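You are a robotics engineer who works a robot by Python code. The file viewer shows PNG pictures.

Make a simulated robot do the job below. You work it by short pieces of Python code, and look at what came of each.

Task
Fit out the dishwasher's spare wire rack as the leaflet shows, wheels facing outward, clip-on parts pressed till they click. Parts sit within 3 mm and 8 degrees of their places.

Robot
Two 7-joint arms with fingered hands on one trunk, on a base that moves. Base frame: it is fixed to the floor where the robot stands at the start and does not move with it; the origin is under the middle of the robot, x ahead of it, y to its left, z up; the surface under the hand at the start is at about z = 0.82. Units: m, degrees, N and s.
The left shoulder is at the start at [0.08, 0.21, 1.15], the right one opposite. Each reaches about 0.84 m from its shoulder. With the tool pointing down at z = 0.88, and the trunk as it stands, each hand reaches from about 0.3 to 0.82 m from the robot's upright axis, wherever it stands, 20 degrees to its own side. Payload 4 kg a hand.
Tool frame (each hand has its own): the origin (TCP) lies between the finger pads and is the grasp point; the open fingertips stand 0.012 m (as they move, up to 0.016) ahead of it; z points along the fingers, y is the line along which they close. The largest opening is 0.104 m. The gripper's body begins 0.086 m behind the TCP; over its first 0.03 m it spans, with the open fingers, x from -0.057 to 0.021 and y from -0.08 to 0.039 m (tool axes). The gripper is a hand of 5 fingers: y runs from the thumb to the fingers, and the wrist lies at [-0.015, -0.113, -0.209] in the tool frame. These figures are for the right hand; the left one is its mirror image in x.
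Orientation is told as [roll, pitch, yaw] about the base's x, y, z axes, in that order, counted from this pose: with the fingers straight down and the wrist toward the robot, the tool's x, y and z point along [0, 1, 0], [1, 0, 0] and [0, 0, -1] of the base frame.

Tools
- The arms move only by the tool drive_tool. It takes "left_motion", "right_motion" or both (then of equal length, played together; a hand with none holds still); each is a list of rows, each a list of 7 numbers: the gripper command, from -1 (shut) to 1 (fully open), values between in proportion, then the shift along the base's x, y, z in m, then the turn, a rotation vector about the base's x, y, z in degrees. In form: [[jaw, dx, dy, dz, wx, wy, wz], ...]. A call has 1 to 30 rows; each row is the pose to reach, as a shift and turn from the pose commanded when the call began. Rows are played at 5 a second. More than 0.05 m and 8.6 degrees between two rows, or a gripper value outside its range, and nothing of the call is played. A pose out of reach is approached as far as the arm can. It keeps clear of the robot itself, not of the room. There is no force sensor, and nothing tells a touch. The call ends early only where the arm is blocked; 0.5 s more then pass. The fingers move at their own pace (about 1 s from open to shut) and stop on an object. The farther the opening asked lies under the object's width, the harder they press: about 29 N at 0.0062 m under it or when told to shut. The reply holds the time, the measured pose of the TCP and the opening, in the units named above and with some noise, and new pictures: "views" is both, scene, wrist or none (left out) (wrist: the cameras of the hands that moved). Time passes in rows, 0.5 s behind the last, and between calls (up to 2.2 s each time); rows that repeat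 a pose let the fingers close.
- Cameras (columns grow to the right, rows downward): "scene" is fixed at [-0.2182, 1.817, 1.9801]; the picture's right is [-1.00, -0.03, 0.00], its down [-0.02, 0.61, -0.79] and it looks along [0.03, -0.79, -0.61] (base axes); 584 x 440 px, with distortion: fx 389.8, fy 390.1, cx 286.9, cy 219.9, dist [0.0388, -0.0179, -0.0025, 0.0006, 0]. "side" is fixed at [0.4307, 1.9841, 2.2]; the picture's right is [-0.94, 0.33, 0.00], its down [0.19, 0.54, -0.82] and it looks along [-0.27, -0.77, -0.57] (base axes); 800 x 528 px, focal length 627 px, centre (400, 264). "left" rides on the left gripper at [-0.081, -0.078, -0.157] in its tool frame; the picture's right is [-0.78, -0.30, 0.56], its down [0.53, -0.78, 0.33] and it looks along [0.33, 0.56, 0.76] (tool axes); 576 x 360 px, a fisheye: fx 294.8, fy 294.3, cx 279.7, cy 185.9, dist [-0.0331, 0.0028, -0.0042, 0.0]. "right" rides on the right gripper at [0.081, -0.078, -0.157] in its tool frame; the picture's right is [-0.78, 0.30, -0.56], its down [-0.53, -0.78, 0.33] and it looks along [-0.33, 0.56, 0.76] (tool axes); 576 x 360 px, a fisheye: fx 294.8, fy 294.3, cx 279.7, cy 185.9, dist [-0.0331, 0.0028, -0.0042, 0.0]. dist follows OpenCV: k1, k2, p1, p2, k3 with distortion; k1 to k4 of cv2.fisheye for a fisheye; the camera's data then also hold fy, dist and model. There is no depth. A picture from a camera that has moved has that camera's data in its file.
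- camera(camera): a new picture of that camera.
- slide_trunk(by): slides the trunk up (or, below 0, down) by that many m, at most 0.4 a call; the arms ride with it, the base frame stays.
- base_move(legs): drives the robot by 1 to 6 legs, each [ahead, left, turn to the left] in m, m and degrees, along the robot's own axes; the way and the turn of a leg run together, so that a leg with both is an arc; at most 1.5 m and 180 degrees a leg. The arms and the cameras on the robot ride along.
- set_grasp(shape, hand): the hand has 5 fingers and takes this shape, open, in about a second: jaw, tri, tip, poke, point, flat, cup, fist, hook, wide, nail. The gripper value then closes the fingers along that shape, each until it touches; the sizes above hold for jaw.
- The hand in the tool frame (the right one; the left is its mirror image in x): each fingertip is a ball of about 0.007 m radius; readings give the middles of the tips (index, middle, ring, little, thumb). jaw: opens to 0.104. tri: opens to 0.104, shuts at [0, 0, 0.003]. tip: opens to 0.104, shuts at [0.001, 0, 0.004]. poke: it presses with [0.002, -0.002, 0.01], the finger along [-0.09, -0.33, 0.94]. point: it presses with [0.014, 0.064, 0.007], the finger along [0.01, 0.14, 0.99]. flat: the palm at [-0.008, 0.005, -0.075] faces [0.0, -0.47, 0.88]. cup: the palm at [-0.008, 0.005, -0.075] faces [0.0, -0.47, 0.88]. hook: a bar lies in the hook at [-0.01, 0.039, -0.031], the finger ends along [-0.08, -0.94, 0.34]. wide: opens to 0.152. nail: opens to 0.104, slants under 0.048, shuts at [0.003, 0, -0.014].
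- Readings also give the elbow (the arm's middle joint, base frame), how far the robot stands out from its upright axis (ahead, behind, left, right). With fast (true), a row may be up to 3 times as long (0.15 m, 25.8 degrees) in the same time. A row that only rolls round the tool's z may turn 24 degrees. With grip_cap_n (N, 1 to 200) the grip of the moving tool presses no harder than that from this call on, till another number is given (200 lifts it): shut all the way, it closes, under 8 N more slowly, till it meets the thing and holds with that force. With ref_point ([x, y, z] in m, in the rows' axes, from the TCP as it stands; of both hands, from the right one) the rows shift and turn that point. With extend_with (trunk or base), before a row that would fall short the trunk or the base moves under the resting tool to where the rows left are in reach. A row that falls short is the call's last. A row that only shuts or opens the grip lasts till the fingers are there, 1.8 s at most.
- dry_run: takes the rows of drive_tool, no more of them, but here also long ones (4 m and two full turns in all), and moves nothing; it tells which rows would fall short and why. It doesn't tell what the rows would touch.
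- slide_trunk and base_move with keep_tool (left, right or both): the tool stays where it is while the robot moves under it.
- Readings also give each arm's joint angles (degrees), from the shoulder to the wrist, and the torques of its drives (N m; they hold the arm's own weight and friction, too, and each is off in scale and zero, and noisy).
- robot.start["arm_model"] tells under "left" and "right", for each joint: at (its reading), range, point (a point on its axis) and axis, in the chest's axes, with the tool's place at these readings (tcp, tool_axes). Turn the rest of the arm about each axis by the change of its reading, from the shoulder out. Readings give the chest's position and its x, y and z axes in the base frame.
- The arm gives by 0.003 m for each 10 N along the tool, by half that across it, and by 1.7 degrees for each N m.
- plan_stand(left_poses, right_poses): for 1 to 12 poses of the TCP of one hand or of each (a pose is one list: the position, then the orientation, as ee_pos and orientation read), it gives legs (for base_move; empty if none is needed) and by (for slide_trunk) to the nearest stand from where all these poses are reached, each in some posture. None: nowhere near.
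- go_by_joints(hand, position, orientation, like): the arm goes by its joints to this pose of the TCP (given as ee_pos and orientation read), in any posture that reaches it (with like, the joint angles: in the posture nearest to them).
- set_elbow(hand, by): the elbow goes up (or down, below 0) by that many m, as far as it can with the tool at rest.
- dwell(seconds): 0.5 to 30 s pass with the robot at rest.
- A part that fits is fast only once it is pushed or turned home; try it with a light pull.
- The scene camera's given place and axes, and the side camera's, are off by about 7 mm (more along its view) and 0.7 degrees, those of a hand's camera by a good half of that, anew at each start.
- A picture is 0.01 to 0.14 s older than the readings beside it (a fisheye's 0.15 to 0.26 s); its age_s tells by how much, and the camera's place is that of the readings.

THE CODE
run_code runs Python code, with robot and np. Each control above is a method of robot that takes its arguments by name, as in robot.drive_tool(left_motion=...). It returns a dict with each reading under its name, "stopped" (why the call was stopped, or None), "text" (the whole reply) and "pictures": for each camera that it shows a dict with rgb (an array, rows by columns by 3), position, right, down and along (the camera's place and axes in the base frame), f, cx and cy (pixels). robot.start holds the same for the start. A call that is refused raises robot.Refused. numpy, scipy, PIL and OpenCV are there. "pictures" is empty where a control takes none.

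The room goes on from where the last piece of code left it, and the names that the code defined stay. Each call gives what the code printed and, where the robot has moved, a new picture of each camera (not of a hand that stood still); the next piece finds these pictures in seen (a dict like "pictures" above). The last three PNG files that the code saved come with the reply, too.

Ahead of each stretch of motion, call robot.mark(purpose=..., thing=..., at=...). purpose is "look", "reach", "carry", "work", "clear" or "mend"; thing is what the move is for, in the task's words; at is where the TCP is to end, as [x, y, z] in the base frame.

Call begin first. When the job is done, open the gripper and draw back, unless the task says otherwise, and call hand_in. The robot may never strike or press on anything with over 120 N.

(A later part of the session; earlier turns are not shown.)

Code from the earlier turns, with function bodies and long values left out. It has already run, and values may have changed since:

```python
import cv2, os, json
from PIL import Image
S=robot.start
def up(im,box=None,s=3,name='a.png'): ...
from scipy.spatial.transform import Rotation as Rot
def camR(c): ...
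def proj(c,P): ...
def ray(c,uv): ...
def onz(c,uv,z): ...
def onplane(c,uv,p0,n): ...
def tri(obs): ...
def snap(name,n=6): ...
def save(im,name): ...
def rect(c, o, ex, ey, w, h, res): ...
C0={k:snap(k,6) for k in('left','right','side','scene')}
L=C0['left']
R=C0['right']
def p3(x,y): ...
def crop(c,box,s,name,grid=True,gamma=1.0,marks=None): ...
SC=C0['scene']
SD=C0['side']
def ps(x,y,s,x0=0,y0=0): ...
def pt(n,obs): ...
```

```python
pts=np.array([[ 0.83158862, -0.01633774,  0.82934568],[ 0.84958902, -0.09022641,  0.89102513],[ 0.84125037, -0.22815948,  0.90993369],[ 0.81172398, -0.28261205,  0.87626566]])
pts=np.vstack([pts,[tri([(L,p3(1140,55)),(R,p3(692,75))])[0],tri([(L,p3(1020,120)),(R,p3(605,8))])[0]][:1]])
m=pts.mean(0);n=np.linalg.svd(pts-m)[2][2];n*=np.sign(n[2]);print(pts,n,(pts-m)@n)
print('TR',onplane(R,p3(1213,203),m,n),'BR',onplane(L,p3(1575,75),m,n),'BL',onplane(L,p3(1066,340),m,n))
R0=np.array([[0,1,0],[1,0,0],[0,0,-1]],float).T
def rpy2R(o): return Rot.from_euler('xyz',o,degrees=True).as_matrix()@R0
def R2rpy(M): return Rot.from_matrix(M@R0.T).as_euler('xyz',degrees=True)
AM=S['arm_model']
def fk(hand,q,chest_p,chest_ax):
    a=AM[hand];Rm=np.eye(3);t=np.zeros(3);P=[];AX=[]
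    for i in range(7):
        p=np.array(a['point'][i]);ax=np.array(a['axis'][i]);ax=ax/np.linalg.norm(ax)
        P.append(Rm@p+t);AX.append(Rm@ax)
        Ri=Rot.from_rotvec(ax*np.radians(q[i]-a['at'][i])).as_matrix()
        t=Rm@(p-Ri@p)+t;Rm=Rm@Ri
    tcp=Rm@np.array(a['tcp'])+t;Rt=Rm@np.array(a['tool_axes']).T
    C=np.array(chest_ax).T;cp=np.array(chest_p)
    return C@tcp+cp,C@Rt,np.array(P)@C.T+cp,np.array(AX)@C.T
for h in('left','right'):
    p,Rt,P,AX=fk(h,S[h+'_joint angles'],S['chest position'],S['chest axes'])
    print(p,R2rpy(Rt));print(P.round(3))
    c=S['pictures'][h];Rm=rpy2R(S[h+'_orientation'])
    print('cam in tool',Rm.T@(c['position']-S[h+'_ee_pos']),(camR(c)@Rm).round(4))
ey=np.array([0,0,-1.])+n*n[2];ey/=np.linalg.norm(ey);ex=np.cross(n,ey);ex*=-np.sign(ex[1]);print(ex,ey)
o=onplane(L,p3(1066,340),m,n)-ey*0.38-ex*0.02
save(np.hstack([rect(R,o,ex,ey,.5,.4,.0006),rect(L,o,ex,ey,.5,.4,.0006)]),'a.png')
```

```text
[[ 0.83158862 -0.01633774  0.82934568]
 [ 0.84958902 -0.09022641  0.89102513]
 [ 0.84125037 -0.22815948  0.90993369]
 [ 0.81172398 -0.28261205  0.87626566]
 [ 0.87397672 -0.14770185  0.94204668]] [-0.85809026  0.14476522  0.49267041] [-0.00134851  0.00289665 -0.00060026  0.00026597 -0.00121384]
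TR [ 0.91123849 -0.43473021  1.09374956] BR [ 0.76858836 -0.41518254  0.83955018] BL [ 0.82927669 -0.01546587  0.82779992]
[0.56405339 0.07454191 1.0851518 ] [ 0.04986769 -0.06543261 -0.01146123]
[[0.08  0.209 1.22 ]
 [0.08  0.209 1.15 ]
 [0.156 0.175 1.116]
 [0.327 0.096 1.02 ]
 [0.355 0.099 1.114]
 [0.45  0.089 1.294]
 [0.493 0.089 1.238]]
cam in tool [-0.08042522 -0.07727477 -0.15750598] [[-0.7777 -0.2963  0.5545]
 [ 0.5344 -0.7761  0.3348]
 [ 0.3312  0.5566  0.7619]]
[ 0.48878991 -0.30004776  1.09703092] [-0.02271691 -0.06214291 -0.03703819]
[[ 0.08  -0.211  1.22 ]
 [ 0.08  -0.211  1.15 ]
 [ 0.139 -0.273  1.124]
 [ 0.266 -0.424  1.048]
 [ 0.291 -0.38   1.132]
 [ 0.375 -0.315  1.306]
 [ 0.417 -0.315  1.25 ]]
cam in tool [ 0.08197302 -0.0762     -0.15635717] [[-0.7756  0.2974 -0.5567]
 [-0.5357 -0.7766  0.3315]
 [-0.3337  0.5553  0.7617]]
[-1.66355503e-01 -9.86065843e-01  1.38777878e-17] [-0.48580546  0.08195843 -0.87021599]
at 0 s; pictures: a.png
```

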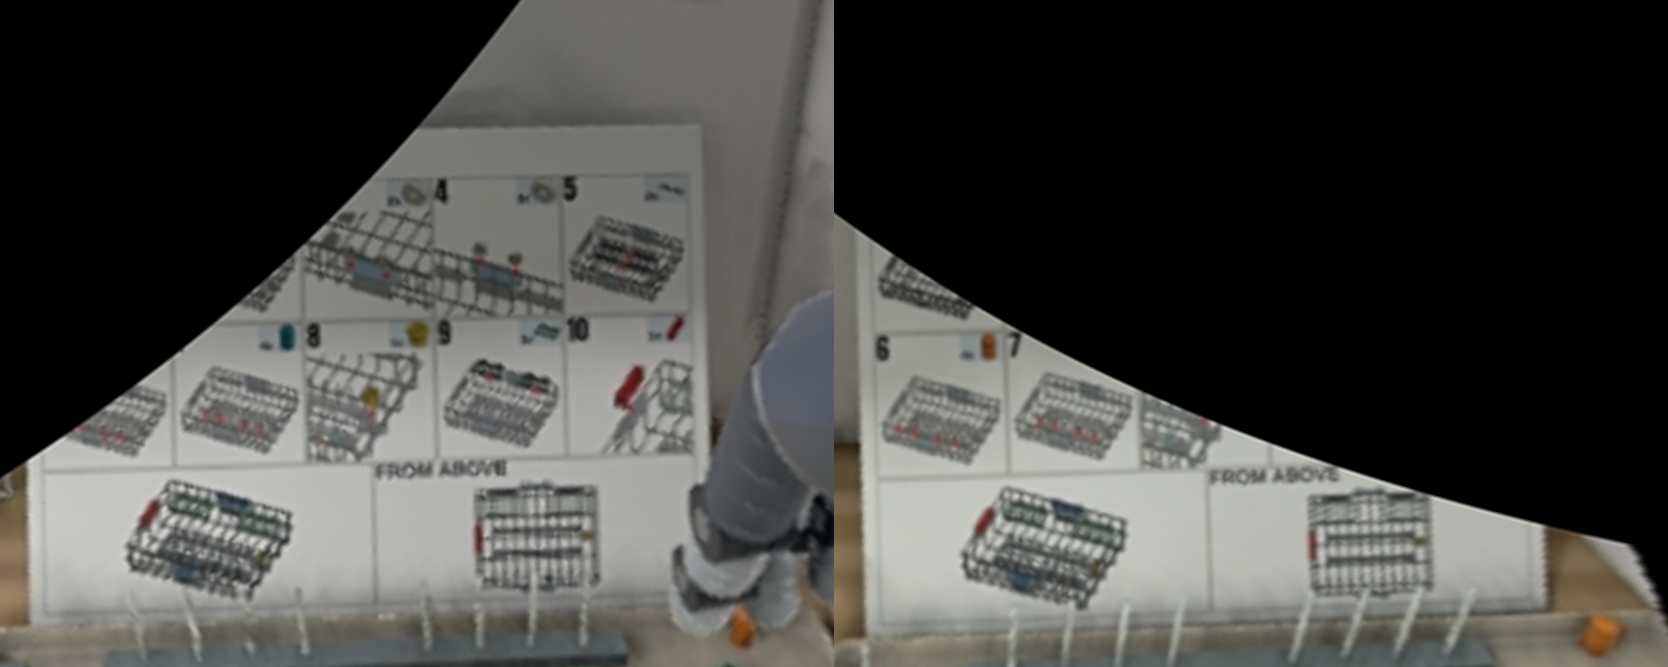

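```python
from scipy.optimize import minimize
LN=n.copy();LEX=ex.copy();LEY=ey.copy();LBL=onplane(L,p3(1066,340),m,n);LO=LBL-LEY*0.297
CT={'right':(np.array([.081,-.078,-.157]),camR(R)@R0),'left':(np.array([-.081,-.078,-.157]),camR(L)@R0)}
def camat(h,p,Rm):
    c=dict(C0[h]);c['position']=np.asarray(p)+Rm@CT[h][0];A=CT[h][1]@Rm.T
    c['right'],c['down'],c['along']=A;return c
poly=np.array([(858,500),(900,455),(950,430),(1080,388),(1160,390),(1300,500),(1480,630),(1510,690),(1600,672),(1728,715),(1728,1080),(1285,1080),(1280,1040),(1200,990),(1150,830),(970,915),(850,980),(750,1008),(710,990),(708,950),(760,890),(790,885),(885,815),(900,740),(980,660),(1090,615),(1040,575),(970,590),(910,560),(865,525)])/3
mk=np.ones((360,576),np.uint8);cv2.fillPoly(mk,[poly.astype(np.int32)],0);mk[R['rgb'].max(2)<6]=0;mk[0]=0;mk[-1]=0;mk[:,0]=0;mk[:,-1]=0;mk[270:,400:]=0
PADK=400
mkp=np.pad(mk,PADK)
SDF=cv2.distanceTransform(mkp,cv2.DIST_L2,5)-cv2.distanceTransform(1-mkp,cv2.DIST_L2,5)
from scipy.ndimage import map_coordinates
def free(uv): return map_coordinates(SDF,[uv[...,1]+PADK,uv[...,0]+PADK],order=1,mode='nearest')
HP=np.array([[.006,.066,.01],[-.045,.066,-.012],[0,-.066,.01],[.024,.074,-.04],[-.058,.06,-.04],[.081,-.078,-.157],[-.015,-.113,-.209]])
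def look(roi,x0):
    def f(x):
        Rm=rpy2R(x[3:]*100);c=camat('right',x[:3],Rm);P=x[:3]+HP@Rm.T
        d=roi-c['position'];dist=np.linalg.norm(d,axis=1);cs=-(d@LN)/dist
        cost=np.mean(dist/cs)
        cost+=0.01*np.sum(np.maximum(0,6-free(proj(c,roi))))
        cost+=10*np.sum(np.maximum(0,.04-(P-LBL)@LN))+10*np.sum(np.maximum(0,.96-P[:,2]))+10*np.sum(np.maximum(0,-.38-P[:,1]))+10*np.sum(np.maximum(0,P[:,2]-1.2))
        cost+=0.03*np.sum((x[3:]-np.array([0,-.4,0]))**2)
        return cost
    best=None
    for k in range(6):
        r=minimize(f,x0+np.random.randn(6)*[.03,.03,.03,.2,.2,.2],method='Nelder-Mead',options=dict(maxfev=2500,xatol=1e-4,fatol=1e-5))
        if best is None or r.fun<best.fun:best=r
    return best
def roi(a,b,c_,d): return np.array([LO+LEX*i+LEY*j for i in np.linspace(a,b,5) for j in np.linspace(c_,d,4)])
for nm,ro in [('all',roi(.01,.41,.03,.29)),('left',roi(.01,.25,.03,.21)),('right',roi(.17,.41,.03,.29))]:
    b=look(ro,np.array([.72,-.25,1.0,0,-.5,-.2]));print(nm,b.fun,b.x[:3].round(3),(b.x[3:]*100).round(0),camat('right',b.x[:3],rpy2R(b.x[3:]*100))['position'].round(3))
```

```text
all 0.4443199509295283 [ 0.675 -0.24   0.997] [ 17. -26. -44.] [ 0.591 -0.117  1.12 ]
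left 0.29789791274665334 [ 0.829 -0.229  1.042] [ -7. -37.  -1.] [ 0.68  -0.127  1.11 ]
right 0.3756672153355807 [ 0.76  -0.32   1.015] [ -6. -35. -30.] [ 0.68  -0.161  1.09 ]
at 0 s; pictures: none, as the robot has not moved
```

```python
def pose_from_cam(h,c):
    Rm=camR(c).T@CT[h][1]
    Rm=Rot.from_matrix(Rm).as_matrix()
    return c['position']-Rm@CT[h][0],Rm
CMD={h:[*pose_from_cam(h,C0[h]),1.0] for h in('left','right')}
print(CMD)
LAST=S
def ang(A,B): return np.degrees(Rot.from_matrix(B@A.T).magnitude())
def interp(a,b,t):
    rv=Rot.from_matrix(b[1]@a[1].T).as_rotvec()
    return [a[0]+(b[0]-a[0])*t,Rot.from_rotvec(rv*t).as_matrix()@a[1],a[2]+(b[2]-a[2])*t]
def norm_wp(w,prev):
    p=prev[0] if w[0] is None else np.asarray(w[0],float)
    Rm=prev[1] if len(w)<2 or w[1] is None else (np.asarray(w[1],float) if np.ndim(w[1])==2 else rpy2R(w[1]))
    j=prev[2] if len(w)<3 or w[2] is None else w[2]
    return [p,Rm,j]
def plan(h,wps,v=.04,w=7.,n=None,blend=.3,start=None):
    # wps: (p,R,jaw[,v]); rounded corners, eased ends
    W=[start or CMD[h]];T=[0]
    for x in wps:
        b=norm_wp(x,W[-1]);a=W[-1];vv=x[3] if len(x)>3 else v
        T.append(T[-1]+max(np.linalg.norm(b[0]-a[0])/vv,ang(a[1],b[1])/w,1e-3));W.append(b)
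    T=np.array(T)
    def lin(s):
        i=min(max(np.searchsorted(T,s)-1,0),len(W)-2);return interp(W[i],W[i+1],(s-T[i])/(T[i+1]-T[i]))
    def at(s):
        for i in range(1,len(W)-1):
            r=blend*min(T[i]-T[i-1],T[i+1]-T[i])
            if r>1e-3 and abs(s-T[i])<r:
                t=(s-T[i]+r)/(2*r);return interp(interp(lin(T[i]-r),W[i],t),interp(W[i],lin(T[i]+r),t),t)
        return lin(s)
    N=n or int(np.ceil(T[-1]+min(2,T[-1]*.5)-1e-6));N=max(N,1)
    e=min(2.,N/3.);tt=np.arange(1,N+1.);tot=N-e
    ss=np.where(tt<e,tt**2/(2*e),np.where(tt>N-e,tot-(N-tt)**2/(2*e),tt-e/2))/tot*T[-1]
    return [at(s) for s in ss]
def torows(h,ps):
    p0,Rm0,_=CMD[h]
    return [[float(np.clip(j,-1,1)),*(p-p0).tolist(),*Rot.from_matrix(Rm@Rm0.T).as_rotvec(degrees=True).tolist()] for p,Rm,j in ps]
LOG=[]
def report(r,hs):
    global LAST
    LAST=r
    for h in hs:
        e=np.array(r[h+'_ee_pos'])-CMD[h][0];Rm=rpy2R(r[h+'_orientation'])
        print(h,'t',r['time_s'],'pos',r[h+'_ee_pos'],r[h+'_orientation'],'err mm',(e*1e3).round(1),'deg',Rot.from_matrix(Rm@CMD[h][1].T).as_rotvec(degrees=True).round(1),'w',r[h+'_grip_width'],'q',r[h+'_joint angles'])
    if r['stopped']: print('STOPPED',r['stopped'],r['text'])
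def play(left=None,right=None,quiet=False,**kw):
    P={k:v for k,v in(('left',left),('right',right)) if v is not None}
    N=max(len(v) for v in P.values());P={k:list(v)+[v[-1]]*(N-len(v)) for k,v in P.items()}
    for i in range(0,N,30):
        r=robot.drive_tool(**{h+'_motion':torows(h,v[i:i+30]) for h,v in P.items()},**kw)
        for h,v in P.items(): CMD[h]=list(v[i:i+30][-1])
        LOG.append(r['text'])
        if r['stopped']:break
    global LAST
    LAST=r
    if not quiet or r['stopped']: report(r,P.keys())
    return r
def go(h,wps,v=.04,w=7.,n=None,blend=.3,**kw): return play(**{h:plan(h,wps,v,w,n,blend)},**kw)
def dry(h,wps,**k):
    ps=plan(h,wps,**k)
    if len(ps)>30: ps=[ps[int(round(i))] for i in np.linspace(0,len(ps)-1,30)]
    r=robot.dry_run(**{h+'_motion':torows(h,ps)});print(len(ps),r['text']);return r
r=dry('right',[([.76,-.31,1.02],[-6,-35,-30]),([.825,-.229,1.042],[-7,-37,-1])])
print({k:v for k,v in r.items() if k!='text'})
```

```text
{'left': [array([0.568 , 0.0729, 1.0838]), array([[ 4.44089210e-16,  1.00000000e+00,  2.02603384e-16],
       [ 1.00000000e+00, -4.44089210e-16, -1.00199836e-16],
       [-1.00199836e-16,  2.02603384e-16, -1.00000000e+00]]), 1.0], 'right': [array([ 0.4933, -0.2998,  1.096 ]), array([[ 1.81188185e-33,  1.00000000e+00, -2.64334013e-17],
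       [ 1.00000000e+00,  1.81188185e-33,  1.37090329e-16],
       [ 1.37090329e-16, -2.64334013e-17, -1.00000000e+00]]), 1.0]}
14 every row is in reach
right fingertips at the last pose, as now bent (base frame): [[0.871, -0.224, 1.074], [0.871, -0.241, 1.076], [0.867, -0.257, 1.081], [0.853, -0.269, 1.096], [0.777, -0.228, 1.005]]
{'stopped': None, 'every row is in reach': '', 'right fingertips at the last pose, as now bent (base frame)': [[0.871, -0.224, 1.074], [0.871, -0.241, 1.076], [0.867, -0.257, 1.081], [0.853, -0.269, 1.096], [0.777, -0.228, 1.005]], 'pictures': {}}
at 0 s; pictures: scene, side
```

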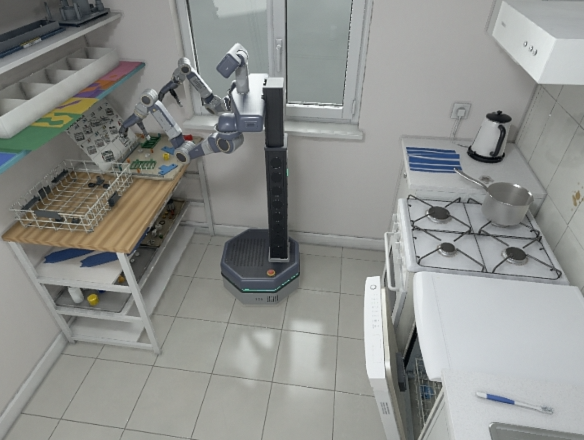

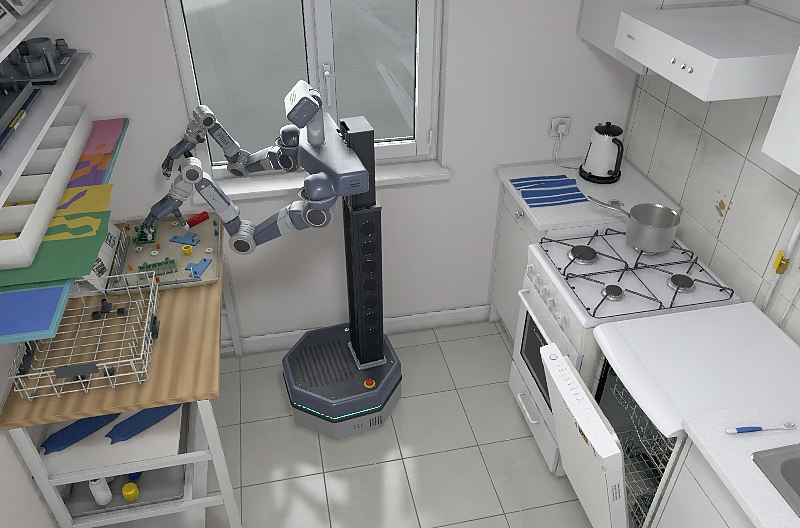

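```python
print('skirting',onz(SD,[260,350],0),onz(SD,[480,320],0),onz(SC,[215,235],0),onz(SC,[380,250],0))
pt('sill L',[(SC,ps(915,650,5)),(SD,ps(580,600,3))])
pt('sill R',[(SC,[363,138]),(SD,[450,175])])
print('tray corners',onz(R,p3(955,565),.85),onz(R,p3(722,1078),.85),onz(L,p3(1292,1028),.85),onz(L,p3(1045,365),.85))
crop(SD,(180,100,520,460),3,'a.png')
```

```text
skirting [ 0.31429237 -0.48938263  0.        ] [-0.84791247 -0.32928955  0.        ] [ 4.24243384e-01 -5.11044116e-01  2.22044605e-16] [-0.84496874 -0.37820751  0.        ]
sill L [ 0.4774 -0.3485  0.9705] [[0.0, -1.4], [0.2, 2.1]]
sill R [-0.5786 -0.2223  0.9784] [[-0.6, 1.3], [0.4, -1.8]]
tray corners [ 0.75803932 -0.47370889  0.85      ] [ 0.40752877 -0.43516336  0.85      ] [0.44351389 0.0470857  0.85      ] [0.8048534  0.00311861 0.85      ]
at 0 s; pictures: a.png
```

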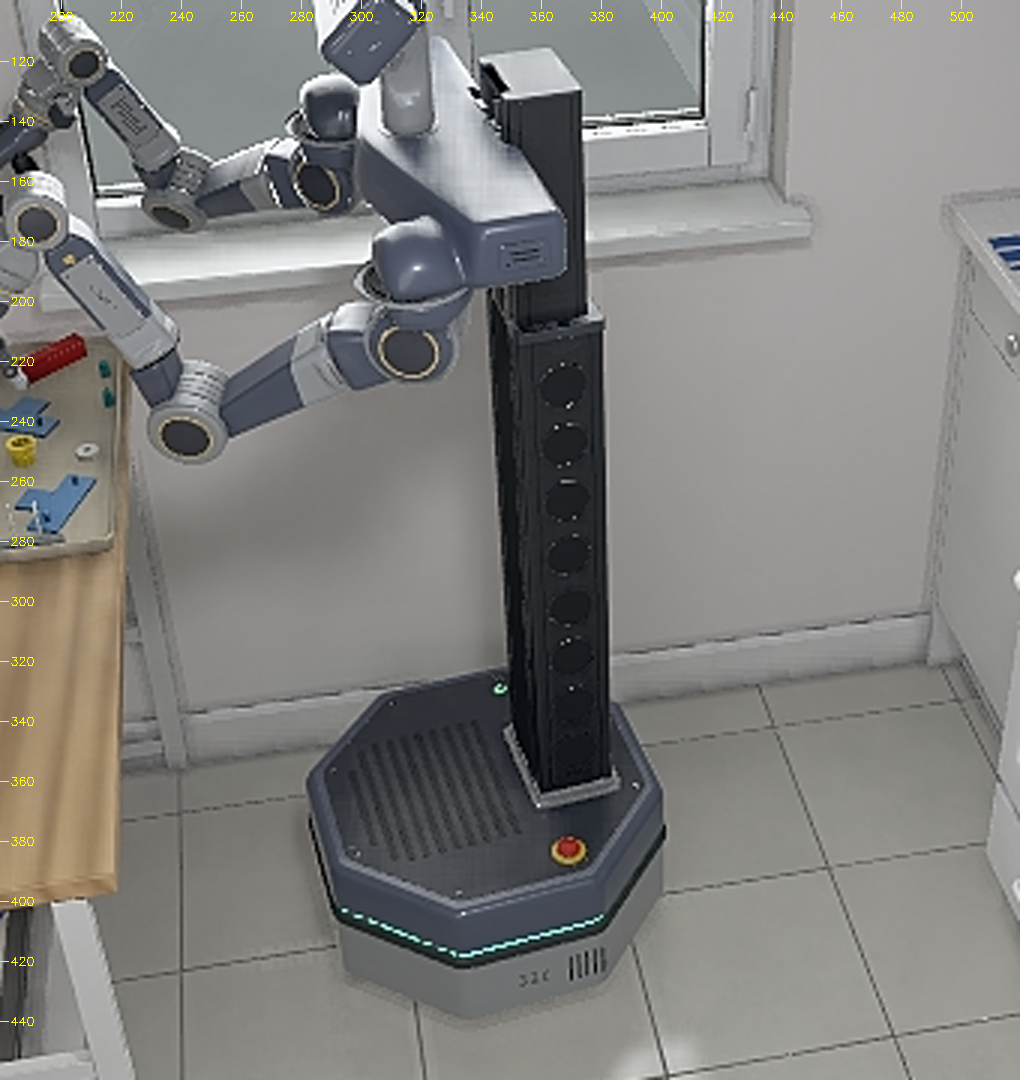

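```python
robot.mark(purpose='look',thing='the leaflet',at=[.76,-.31,1.02])
r=go('right',[([.76,-.31,1.02],[-6,-35,-30])])
print(r['text'])
R1=snap('right',8)
print(pose_from_cam('right',R1)[0],R2rpy(pose_from_cam('right',R1)[1]))
save(rect(R1,LO-LEX*.01-LEY*.01,LEX,LEY,.44,.32,.00026),'a.png')
```

```text
right t 2.8 pos [0.7583, -0.3094, 1.0185] [-5.8, -35.0, -29.7] err mm [-1.7  0.6 -1.5] deg [ 0.1 -0.1  0.4] w 0.1038 q [25.1, 70.2, -59.9, 62.1, -6.6, -69.2, 60.8]
time_s: 2.8
left_ee_pos: [0.5672, 0.0727, 1.0837]
left_orientation: [0.1, 0.2, 0.0]
left_grip_width: 0.1035
left_shape: jaw
left_fingertips: [[-0.0058, 0.0584, 0.0025], [0.0108, 0.0592, 0.0036], [0.0278, 0.0599, 0.0], [0.0427, 0.0567, -0.019], [0.0004, -0.0591, 0.001]]
left_joint angles: [-24.1, 68.5, 8.3, 85.0, -20.9, -115.3, 3.0]
left_joint torques: [-0.97, 13.39, -0.54, 2.18, 0.04, 0.61, -0.06]
left_elbow: [0.3272, 0.0972, 1.0186]
right_ee_pos: [0.7583, -0.3094, 1.0185]
right_orientation: [-5.8, -35.0, -29.7]
right_grip_width: 0.1038
right_shape: jaw
right_fingertips: [[0.0065, 0.0574, 0.0031], [-0.0109, 0.0588, 0.0043], [-0.0279, 0.0584, -0.0005], [-0.0434, 0.057, -0.0184], [-0.0006, -0.0587, 0.0017]]
right_joint angles: [25.1, 70.2, -59.9, 62.1, -6.6, -69.2, 60.8]
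right_joint torques: [-0.46, 16.7, 3.51, 4.08, -1.33, 0.25, -0.14]
right_elbow: [0.3261, -0.345, 1.0387]
right joints allow a turn about the tool's z of: [60.0, -110.0]
trunk travel left (down, up): [-0.525, 0.315]
robot x, y, heading: [0.0012, -0.003, -0.1]
stands out: [0.817, 0.27, 0.294, 0.421]
chest position: [0.0046, -0.0002, 1.1505]
chest axes: [[1.0, 0.0, -0.0035], [0.0, 1.0, 0.0008], [0.0035, -0.0008, 1.0]]
[ 0.76058281 -0.30853739  1.01989048] [ -5.7632499  -35.09445364 -29.93984505]
at 3 s; pictures: scene, right, side, a.png
```

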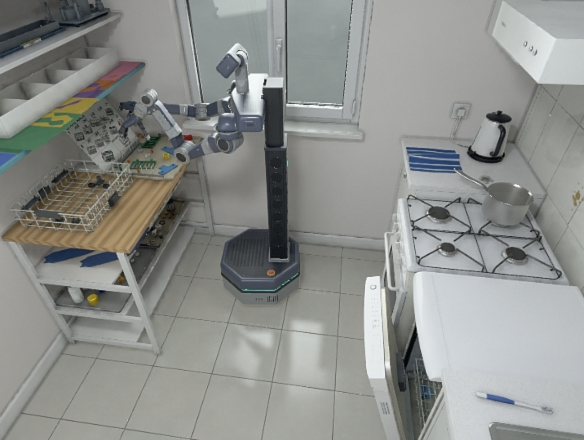

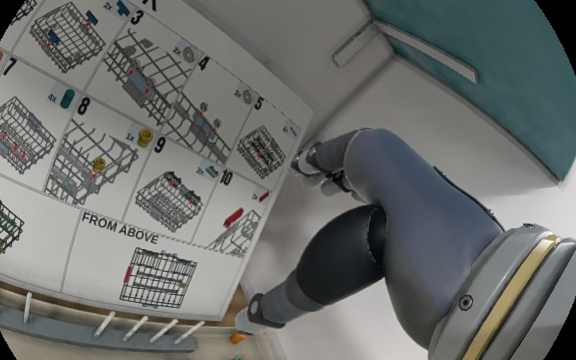

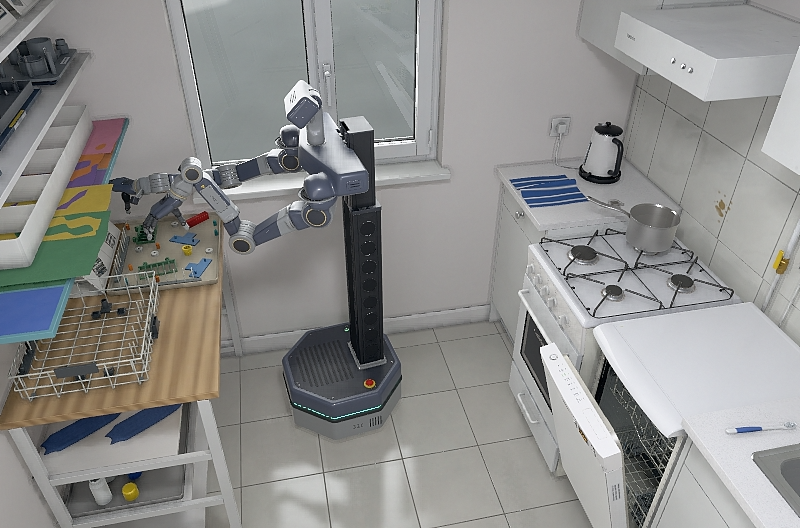

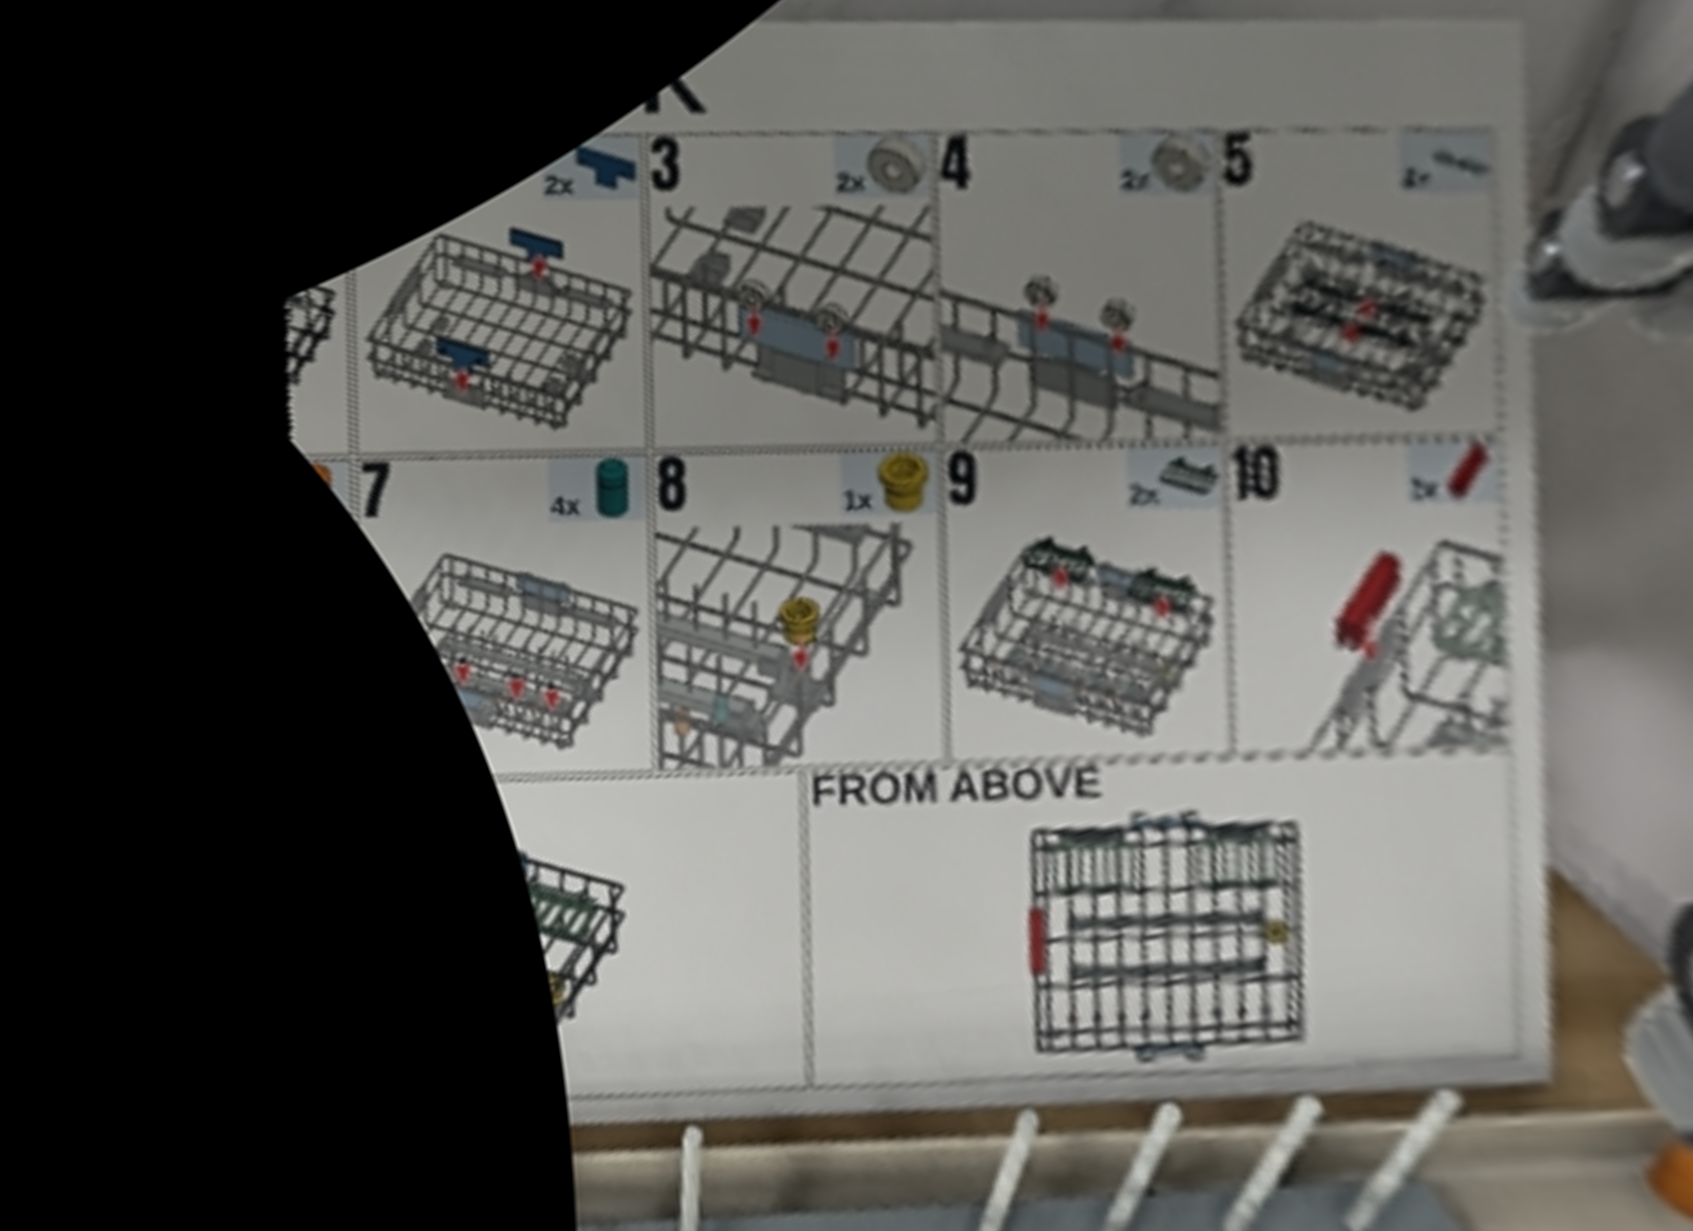

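```python
def freeh(h,uv):
    if h=='right': return free(uv)
    u=uv.copy();u[...,0]=2*279.7-u[...,0]
    return np.minimum(free(u),uv[...,0]*0+200)
def HPh(h): return HP*([1,1,1] if h=='right' else [-1,1,1])
def lookL(roi,x0):
    def f(x):
        Rm=rpy2R(x[3:]*100);c=camat('left',x[:3],Rm);P=x[:3]+HPh('left')@Rm.T
        d=roi-c['position'];dist=np.linalg.norm(d,axis=1);cs=-(d@LN)/dist
        cost=np.mean(dist/np.maximum(cs,.05))
        cost+=0.01*np.sum(np.maximum(0,6-freeh('left',proj(c,roi))))
        side=-(P-LBL)@LEX
        clear=np.maximum((P-LBL)@LN-.05,side-.04)
        cost+=10*np.sum(np.maximum(0,-clear))+10*np.sum(np.maximum(0,.995-P[:,2]))+10*np.sum(np.maximum(0,P[:,2]-1.2))+10*max(0,x[0]-.84)
        cost+=0.03*np.sum((x[3:]-np.array([0,-.4,0]))**2)
        return cost
    best=None
    for k in range(8):
        r=minimize(f,x0+np.random.randn(6)*[.03,.03,.03,.2,.2,.2],method='Nelder-Mead',options=dict(maxfev=2500,xatol=1e-4,fatol=1e-5))
        if best is None or r.fun<best.fun:best=r
    return best
for nm,ro in [('67',roi(.01,.17,.12,.2)),('1267',roi(.01,.17,.03,.2)),('left',roi(.01,.17,.0,.28))]:
    b=lookL(ro,np.array([.8,.05,1.03,0,-.5,.1]));print(nm,b.fun,b.x[:3].round(3),(b.x[3:]*100).round(0),camat('left',b.x[:3],rpy2R(b.x[3:]*100))['position'].round(3))
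im=rect(R1,LO-LEX*.01-LEY*.01,LEX,LEY,.44,.32,.00013)
save(im[240:920,1280:2460]*1.5,'a.png');save(im[1500:2200,1900:2800]*1.2,'b.png');save(im[880:1540,1880:3040]*1.3,'c.png')
```

```text
67 0.26804776604831904 [0.838 0.021 1.025] [ 19. -19.  -5.] [ 0.715 -0.096  1.116]
1267 0.2838843371779834 [0.839 0.006 1.041] [ 14. -35. -10.] [ 0.681 -0.084  1.105]
left 0.3240844980223689 [ 0.84  -0.006  1.039] [  6. -33. -13.] [ 0.677 -0.07   1.12 ]
at 3 s; pictures: a.png, b.png, c.png
```

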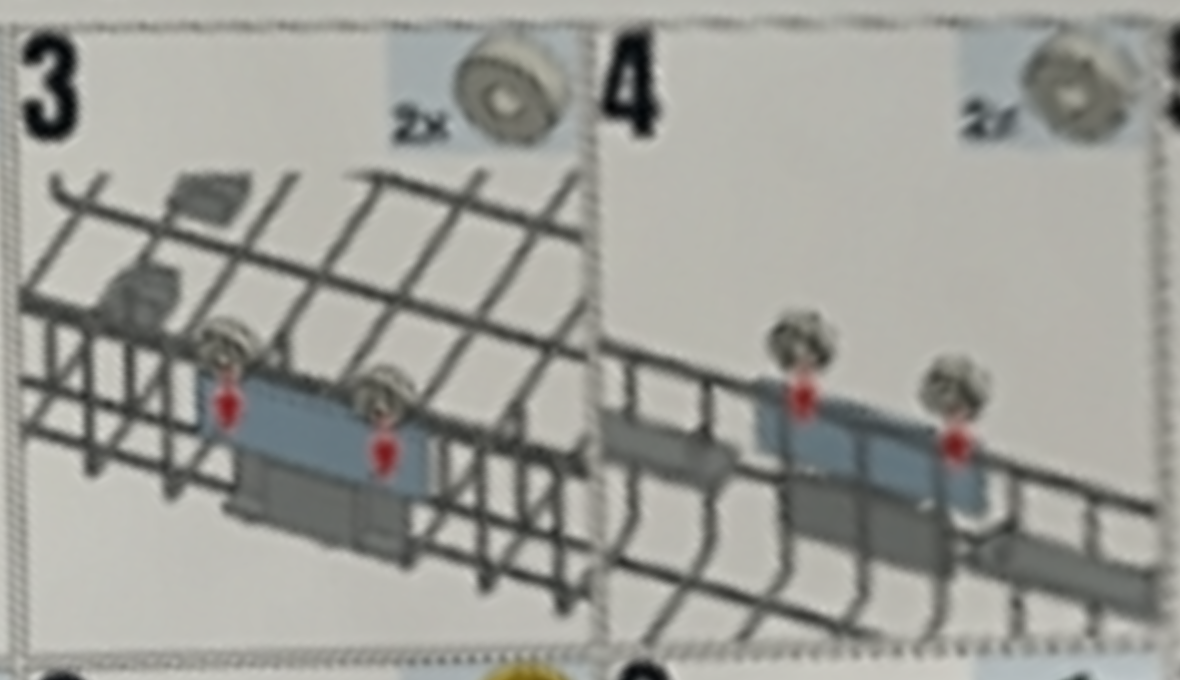

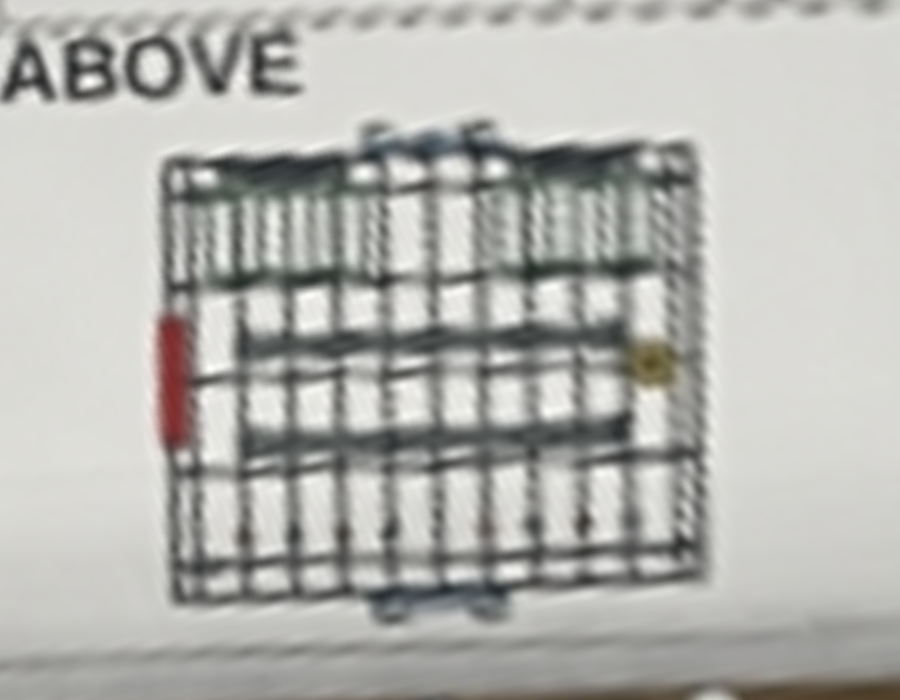

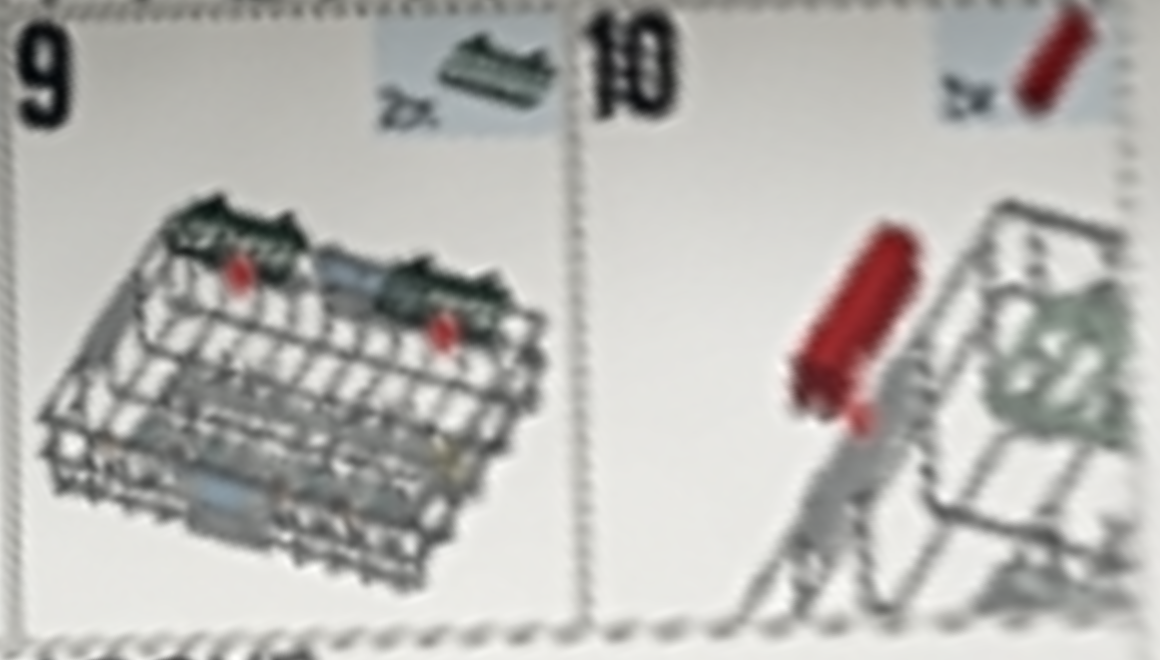

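```python
for nm,ro in [('67',roi(.015,.165,.13,.2)),('1267',roi(.01,.17,.03,.2)),('left',roi(.01,.17,.0,.28))]:
    b=look(ro,np.array([.8,-.2,1.02,0,-.4,-.1]));print(nm,b.fun,b.x[:3].round(3),(b.x[3:]*100).round(0),camat('right',b.x[:3],rpy2R(b.x[3:]*100))['position'].round(3))
```

```text
67 0.22592715615419923 [ 0.851 -0.19   1.022] [-12. -59.  -0.] [ 0.694 -0.077  1.027]
1267 0.25475401727132724 [ 0.847 -0.188  1.028] [  9. -50. -35.] [ 0.734 -0.038  1.075]
left 0.31515815868067887 [ 0.815 -0.156  1.004] [  4. -33. -10.] [ 0.676 -0.06   1.098]
at 3 s; pictures: none, as the robot has not moved
```

```python
for p,o_ in [([.845,-.18,1.025],[0,-50,-15]),([.847,-.188,1.028],[9,-50,-35]),([.84,-.175,1.02],[0,-50,-15]),([.835,-.175,1.01],[3,-47,-20])]:
    c=camat('right',p,rpy2R(o_));ro=np.array([LO+LEX*i+LEY*j for j in(0,.04,.12,.2,.28) for i in(.01,.09,.17)])
    print(c['position'].round(3),((p+HP@rpy2R(o_).T-LBL)@LN).round(3),(p+HP@rpy2R(o_).T)[:,2].round(3))
    print(np.c_[proj(c,ro),free(proj(c,ro))].round(0).reshape(5,9));print(np.linalg.norm(ro-c['position'],axis=1).round(2))
```

```text
[ 0.701 -0.058  1.066] [0.038 0.063 0.062 0.084 0.093 0.221 0.286] [1.069 1.083 0.968 1.107 1.097 1.066 1.073]
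[[154.  47.  47. 224.  96.  92. 291. 145.  11.]
 [126.  78.  78. 203. 130.  90. 276. 180.  13.]
 [ 69. 159.  69. 156. 215. 126. 241. 261.  38.]
 [ 22. 255.  22. 113. 309.  50. 205. 346.  13.]
 [ -2. 342.  -6.  85. 391. -33. 174. 419. -61.]]
[0.27 0.27 0.29 0.25 0.25 0.27 0.23 0.22 0.25 0.23 0.23 0.25 0.26 0.26
 0.28]
[ 0.732 -0.04   1.076] [0.039 0.072 0.057 0.082 0.102 0.202 0.278] [1.073 1.082 0.971 1.112 1.094 1.076 1.073]
[[102.  42.  42. 185.  87.  87. 259. 130.  44.]
 [ 76.  84.  76. 167. 129. 126. 249. 170.  38.]
 [ 29. 193.  29. 133. 233. 126. 227. 261.  44.]
 [  7. 310.   7. 112. 341.  18. 208. 353.   6.]
 [ 12. 404. -46. 107. 425. -67. 195. 427. -69.]]
[0.24 0.24 0.27 0.22 0.22 0.25 0.2  0.21 0.24 0.22 0.22 0.25 0.26 0.26
 0.29]
[ 0.696 -0.053  1.061] [0.04  0.066 0.064 0.086 0.096 0.224 0.289] [1.064 1.078 0.963 1.102 1.092 1.061 1.068]
[[161.  46.  46. 230.  94.  89. 295. 142.  10.]
 [135.  76.  76. 210. 127.  84. 280. 176.   8.]
 [ 78. 155.  78. 164. 209. 123. 247. 255.  42.]
 [ 30. 249.  30. 121. 302.  57. 211. 339.  20.]
 [  4. 337.   2.  91. 385. -27. 180. 413. -55.]]
[0.28 0.27 0.29 0.26 0.25 0.28 0.23 0.23 0.25 0.23 0.23 0.25 0.26 0.26
 0.28]
[ 0.699 -0.048  1.063] [0.037 0.063 0.067 0.081 0.093 0.223 0.291] [1.052 1.065 0.955 1.092 1.079 1.063 1.069]
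[[159.  31.  31. 231.  77.  77. 296. 124.  25.]
 [133.  63.  63. 211. 111.  93. 283. 158.   8.]
 [ 79. 146.  79. 168. 196. 124. 252. 238.  50.]
 [ 36. 245.  36. 128. 292.  67. 218. 324.  18.]
 [ 14. 335.  11. 102. 376. -18. 190. 398. -40.]]
[0.27 0.27 0.29 0.25 0.25 0.28 0.23 0.23 0.25 0.23 0.23 0.26 0.26 0.26
 0.28]
at 3 s; pictures: none, as the robot has not moved
```

```python
def r1px(x,y): return proj(R1,LO-LEX*.01-LEY*.01+LEX*x*.00026+LEY*y*.00026)
o0=LBL-LEY*.38-LEX*.02
def r0px(x,y): return proj(R,o0+LEX*x*.0006+LEY*y*.0006)
PP=[]
for nm,a,b in [('TR',(700,125),(1521,19)),('45',(562,175),(1220,130)),('34',(432,177),(936,132)),('x9',(435,318),(941,447)),('x8',(304,323),(650,452)),('x10',(565,316),(1227,442)),('F',(373,462),(802,768)),('Fb',(375,603),(809,1086)),('yel',(586,535),(1277,931)),('x7',(173,327+0),(354,457))][:-1]:
    P=pt(nm,[(R,r0px(*a)),(R1,r1px(*b))]);PP.append(P);print((P-LBL)@LN)
PP=np.array(PP);m=PP.mean(0);n=np.linalg.svd(PP-m)[2][2];n*=np.sign(n[2]);print(n,((PP-m)@n).round(4))
```

```text
TR [ 0.9293 -0.442   1.0889] [[0.3, -0.7], [-0.2, 1.3]]
-0.018983944430854126
45 [ 0.9262 -0.3544  1.0624] [[0.2, -0.6], [-0.1, 1.2]]
-0.01665297517031008
34 [ 0.9343 -0.2743  1.0627] [[0.1, -0.6], [0.1, 1.2]]
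-0.011863079272076558
x9 [ 0.895  -0.2698  0.9862] [[0.4, -0.6], [-0.3, 1.5]]
-0.015142271261019137
x8 [ 0.9004 -0.1897  0.9878] [[0.3, -1.0], [-0.2, 2.7]]
-0.007432562870676294
x10 [ 0.8845 -0.3497  0.9862] [[0.5, -0.6], [-0.4, 1.4]]
-0.01768510976388682
F [ 0.862  -0.2255  0.9055] [[0.5, -0.3], [-0.6, 1.1]]
-0.02024118518053697
Fb [ 0.8174 -0.2195  0.8301] [[0.3, -0.0], [-0.4, 0.4]]
-0.018172042752520098
yel [ 0.8163 -0.352   0.8675] [[0.5, -0.2], [-0.5, 0.8]]
-0.01798882305952907
[-0.87496439  0.10826007  0.4719291 ] [-0.0008 -0.0011  0.0007 -0.0005  0.0041  0.     -0.005  -0.0008  0.0034]
at 3 s; pictures: none, as the robot has not moved
```

```python
LN2=n.copy();LM2=m.copy()
LEY2=np.array([0,0,-1.])+n*n[2];LEY2/=np.linalg.norm(LEY2);LEX2=np.cross(n,LEY2);LEX2*=-np.sign(LEX2[1])
LO2=PP[0]-LEX2*.42;LO2-=n*((LO2-m)@n)
wp=[([.852,-.186,1.024],[9,-50,-35])]
r=dry('right',wp)
if 'every row' in r['text']:
    robot.mark(purpose='look',thing='the leaflet',at=wp[0][0])
    r=go('right',wp)
    R2=snap('right',8)
    save(rect(R2,LO2-LEX2*.01-LEY2*.01,LEX2,LEY2,.3,.27,.00018)*1.2,'a.png')
```

```text
6 every row is in reach
right fingertips at the last pose, as now bent (base frame): [[0.885, -0.203, 1.068], [0.878, -0.218, 1.066], [0.868, -0.232, 1.067], [0.846, -0.238, 1.076], [0.82, -0.164, 0.978]]
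right t 4.9 pos [0.8493, -0.1854, 1.0239] [9.3, -49.8, -35.1] err mm [-2.7  0.6 -0.1] deg [0.3 0.1 0.1] w 0.1038 q [1.8, 75.0, -63.9, 30.4, -26.9, -53.0, 94.6]
at 5 s; pictures: scene, right, side, a.png
```

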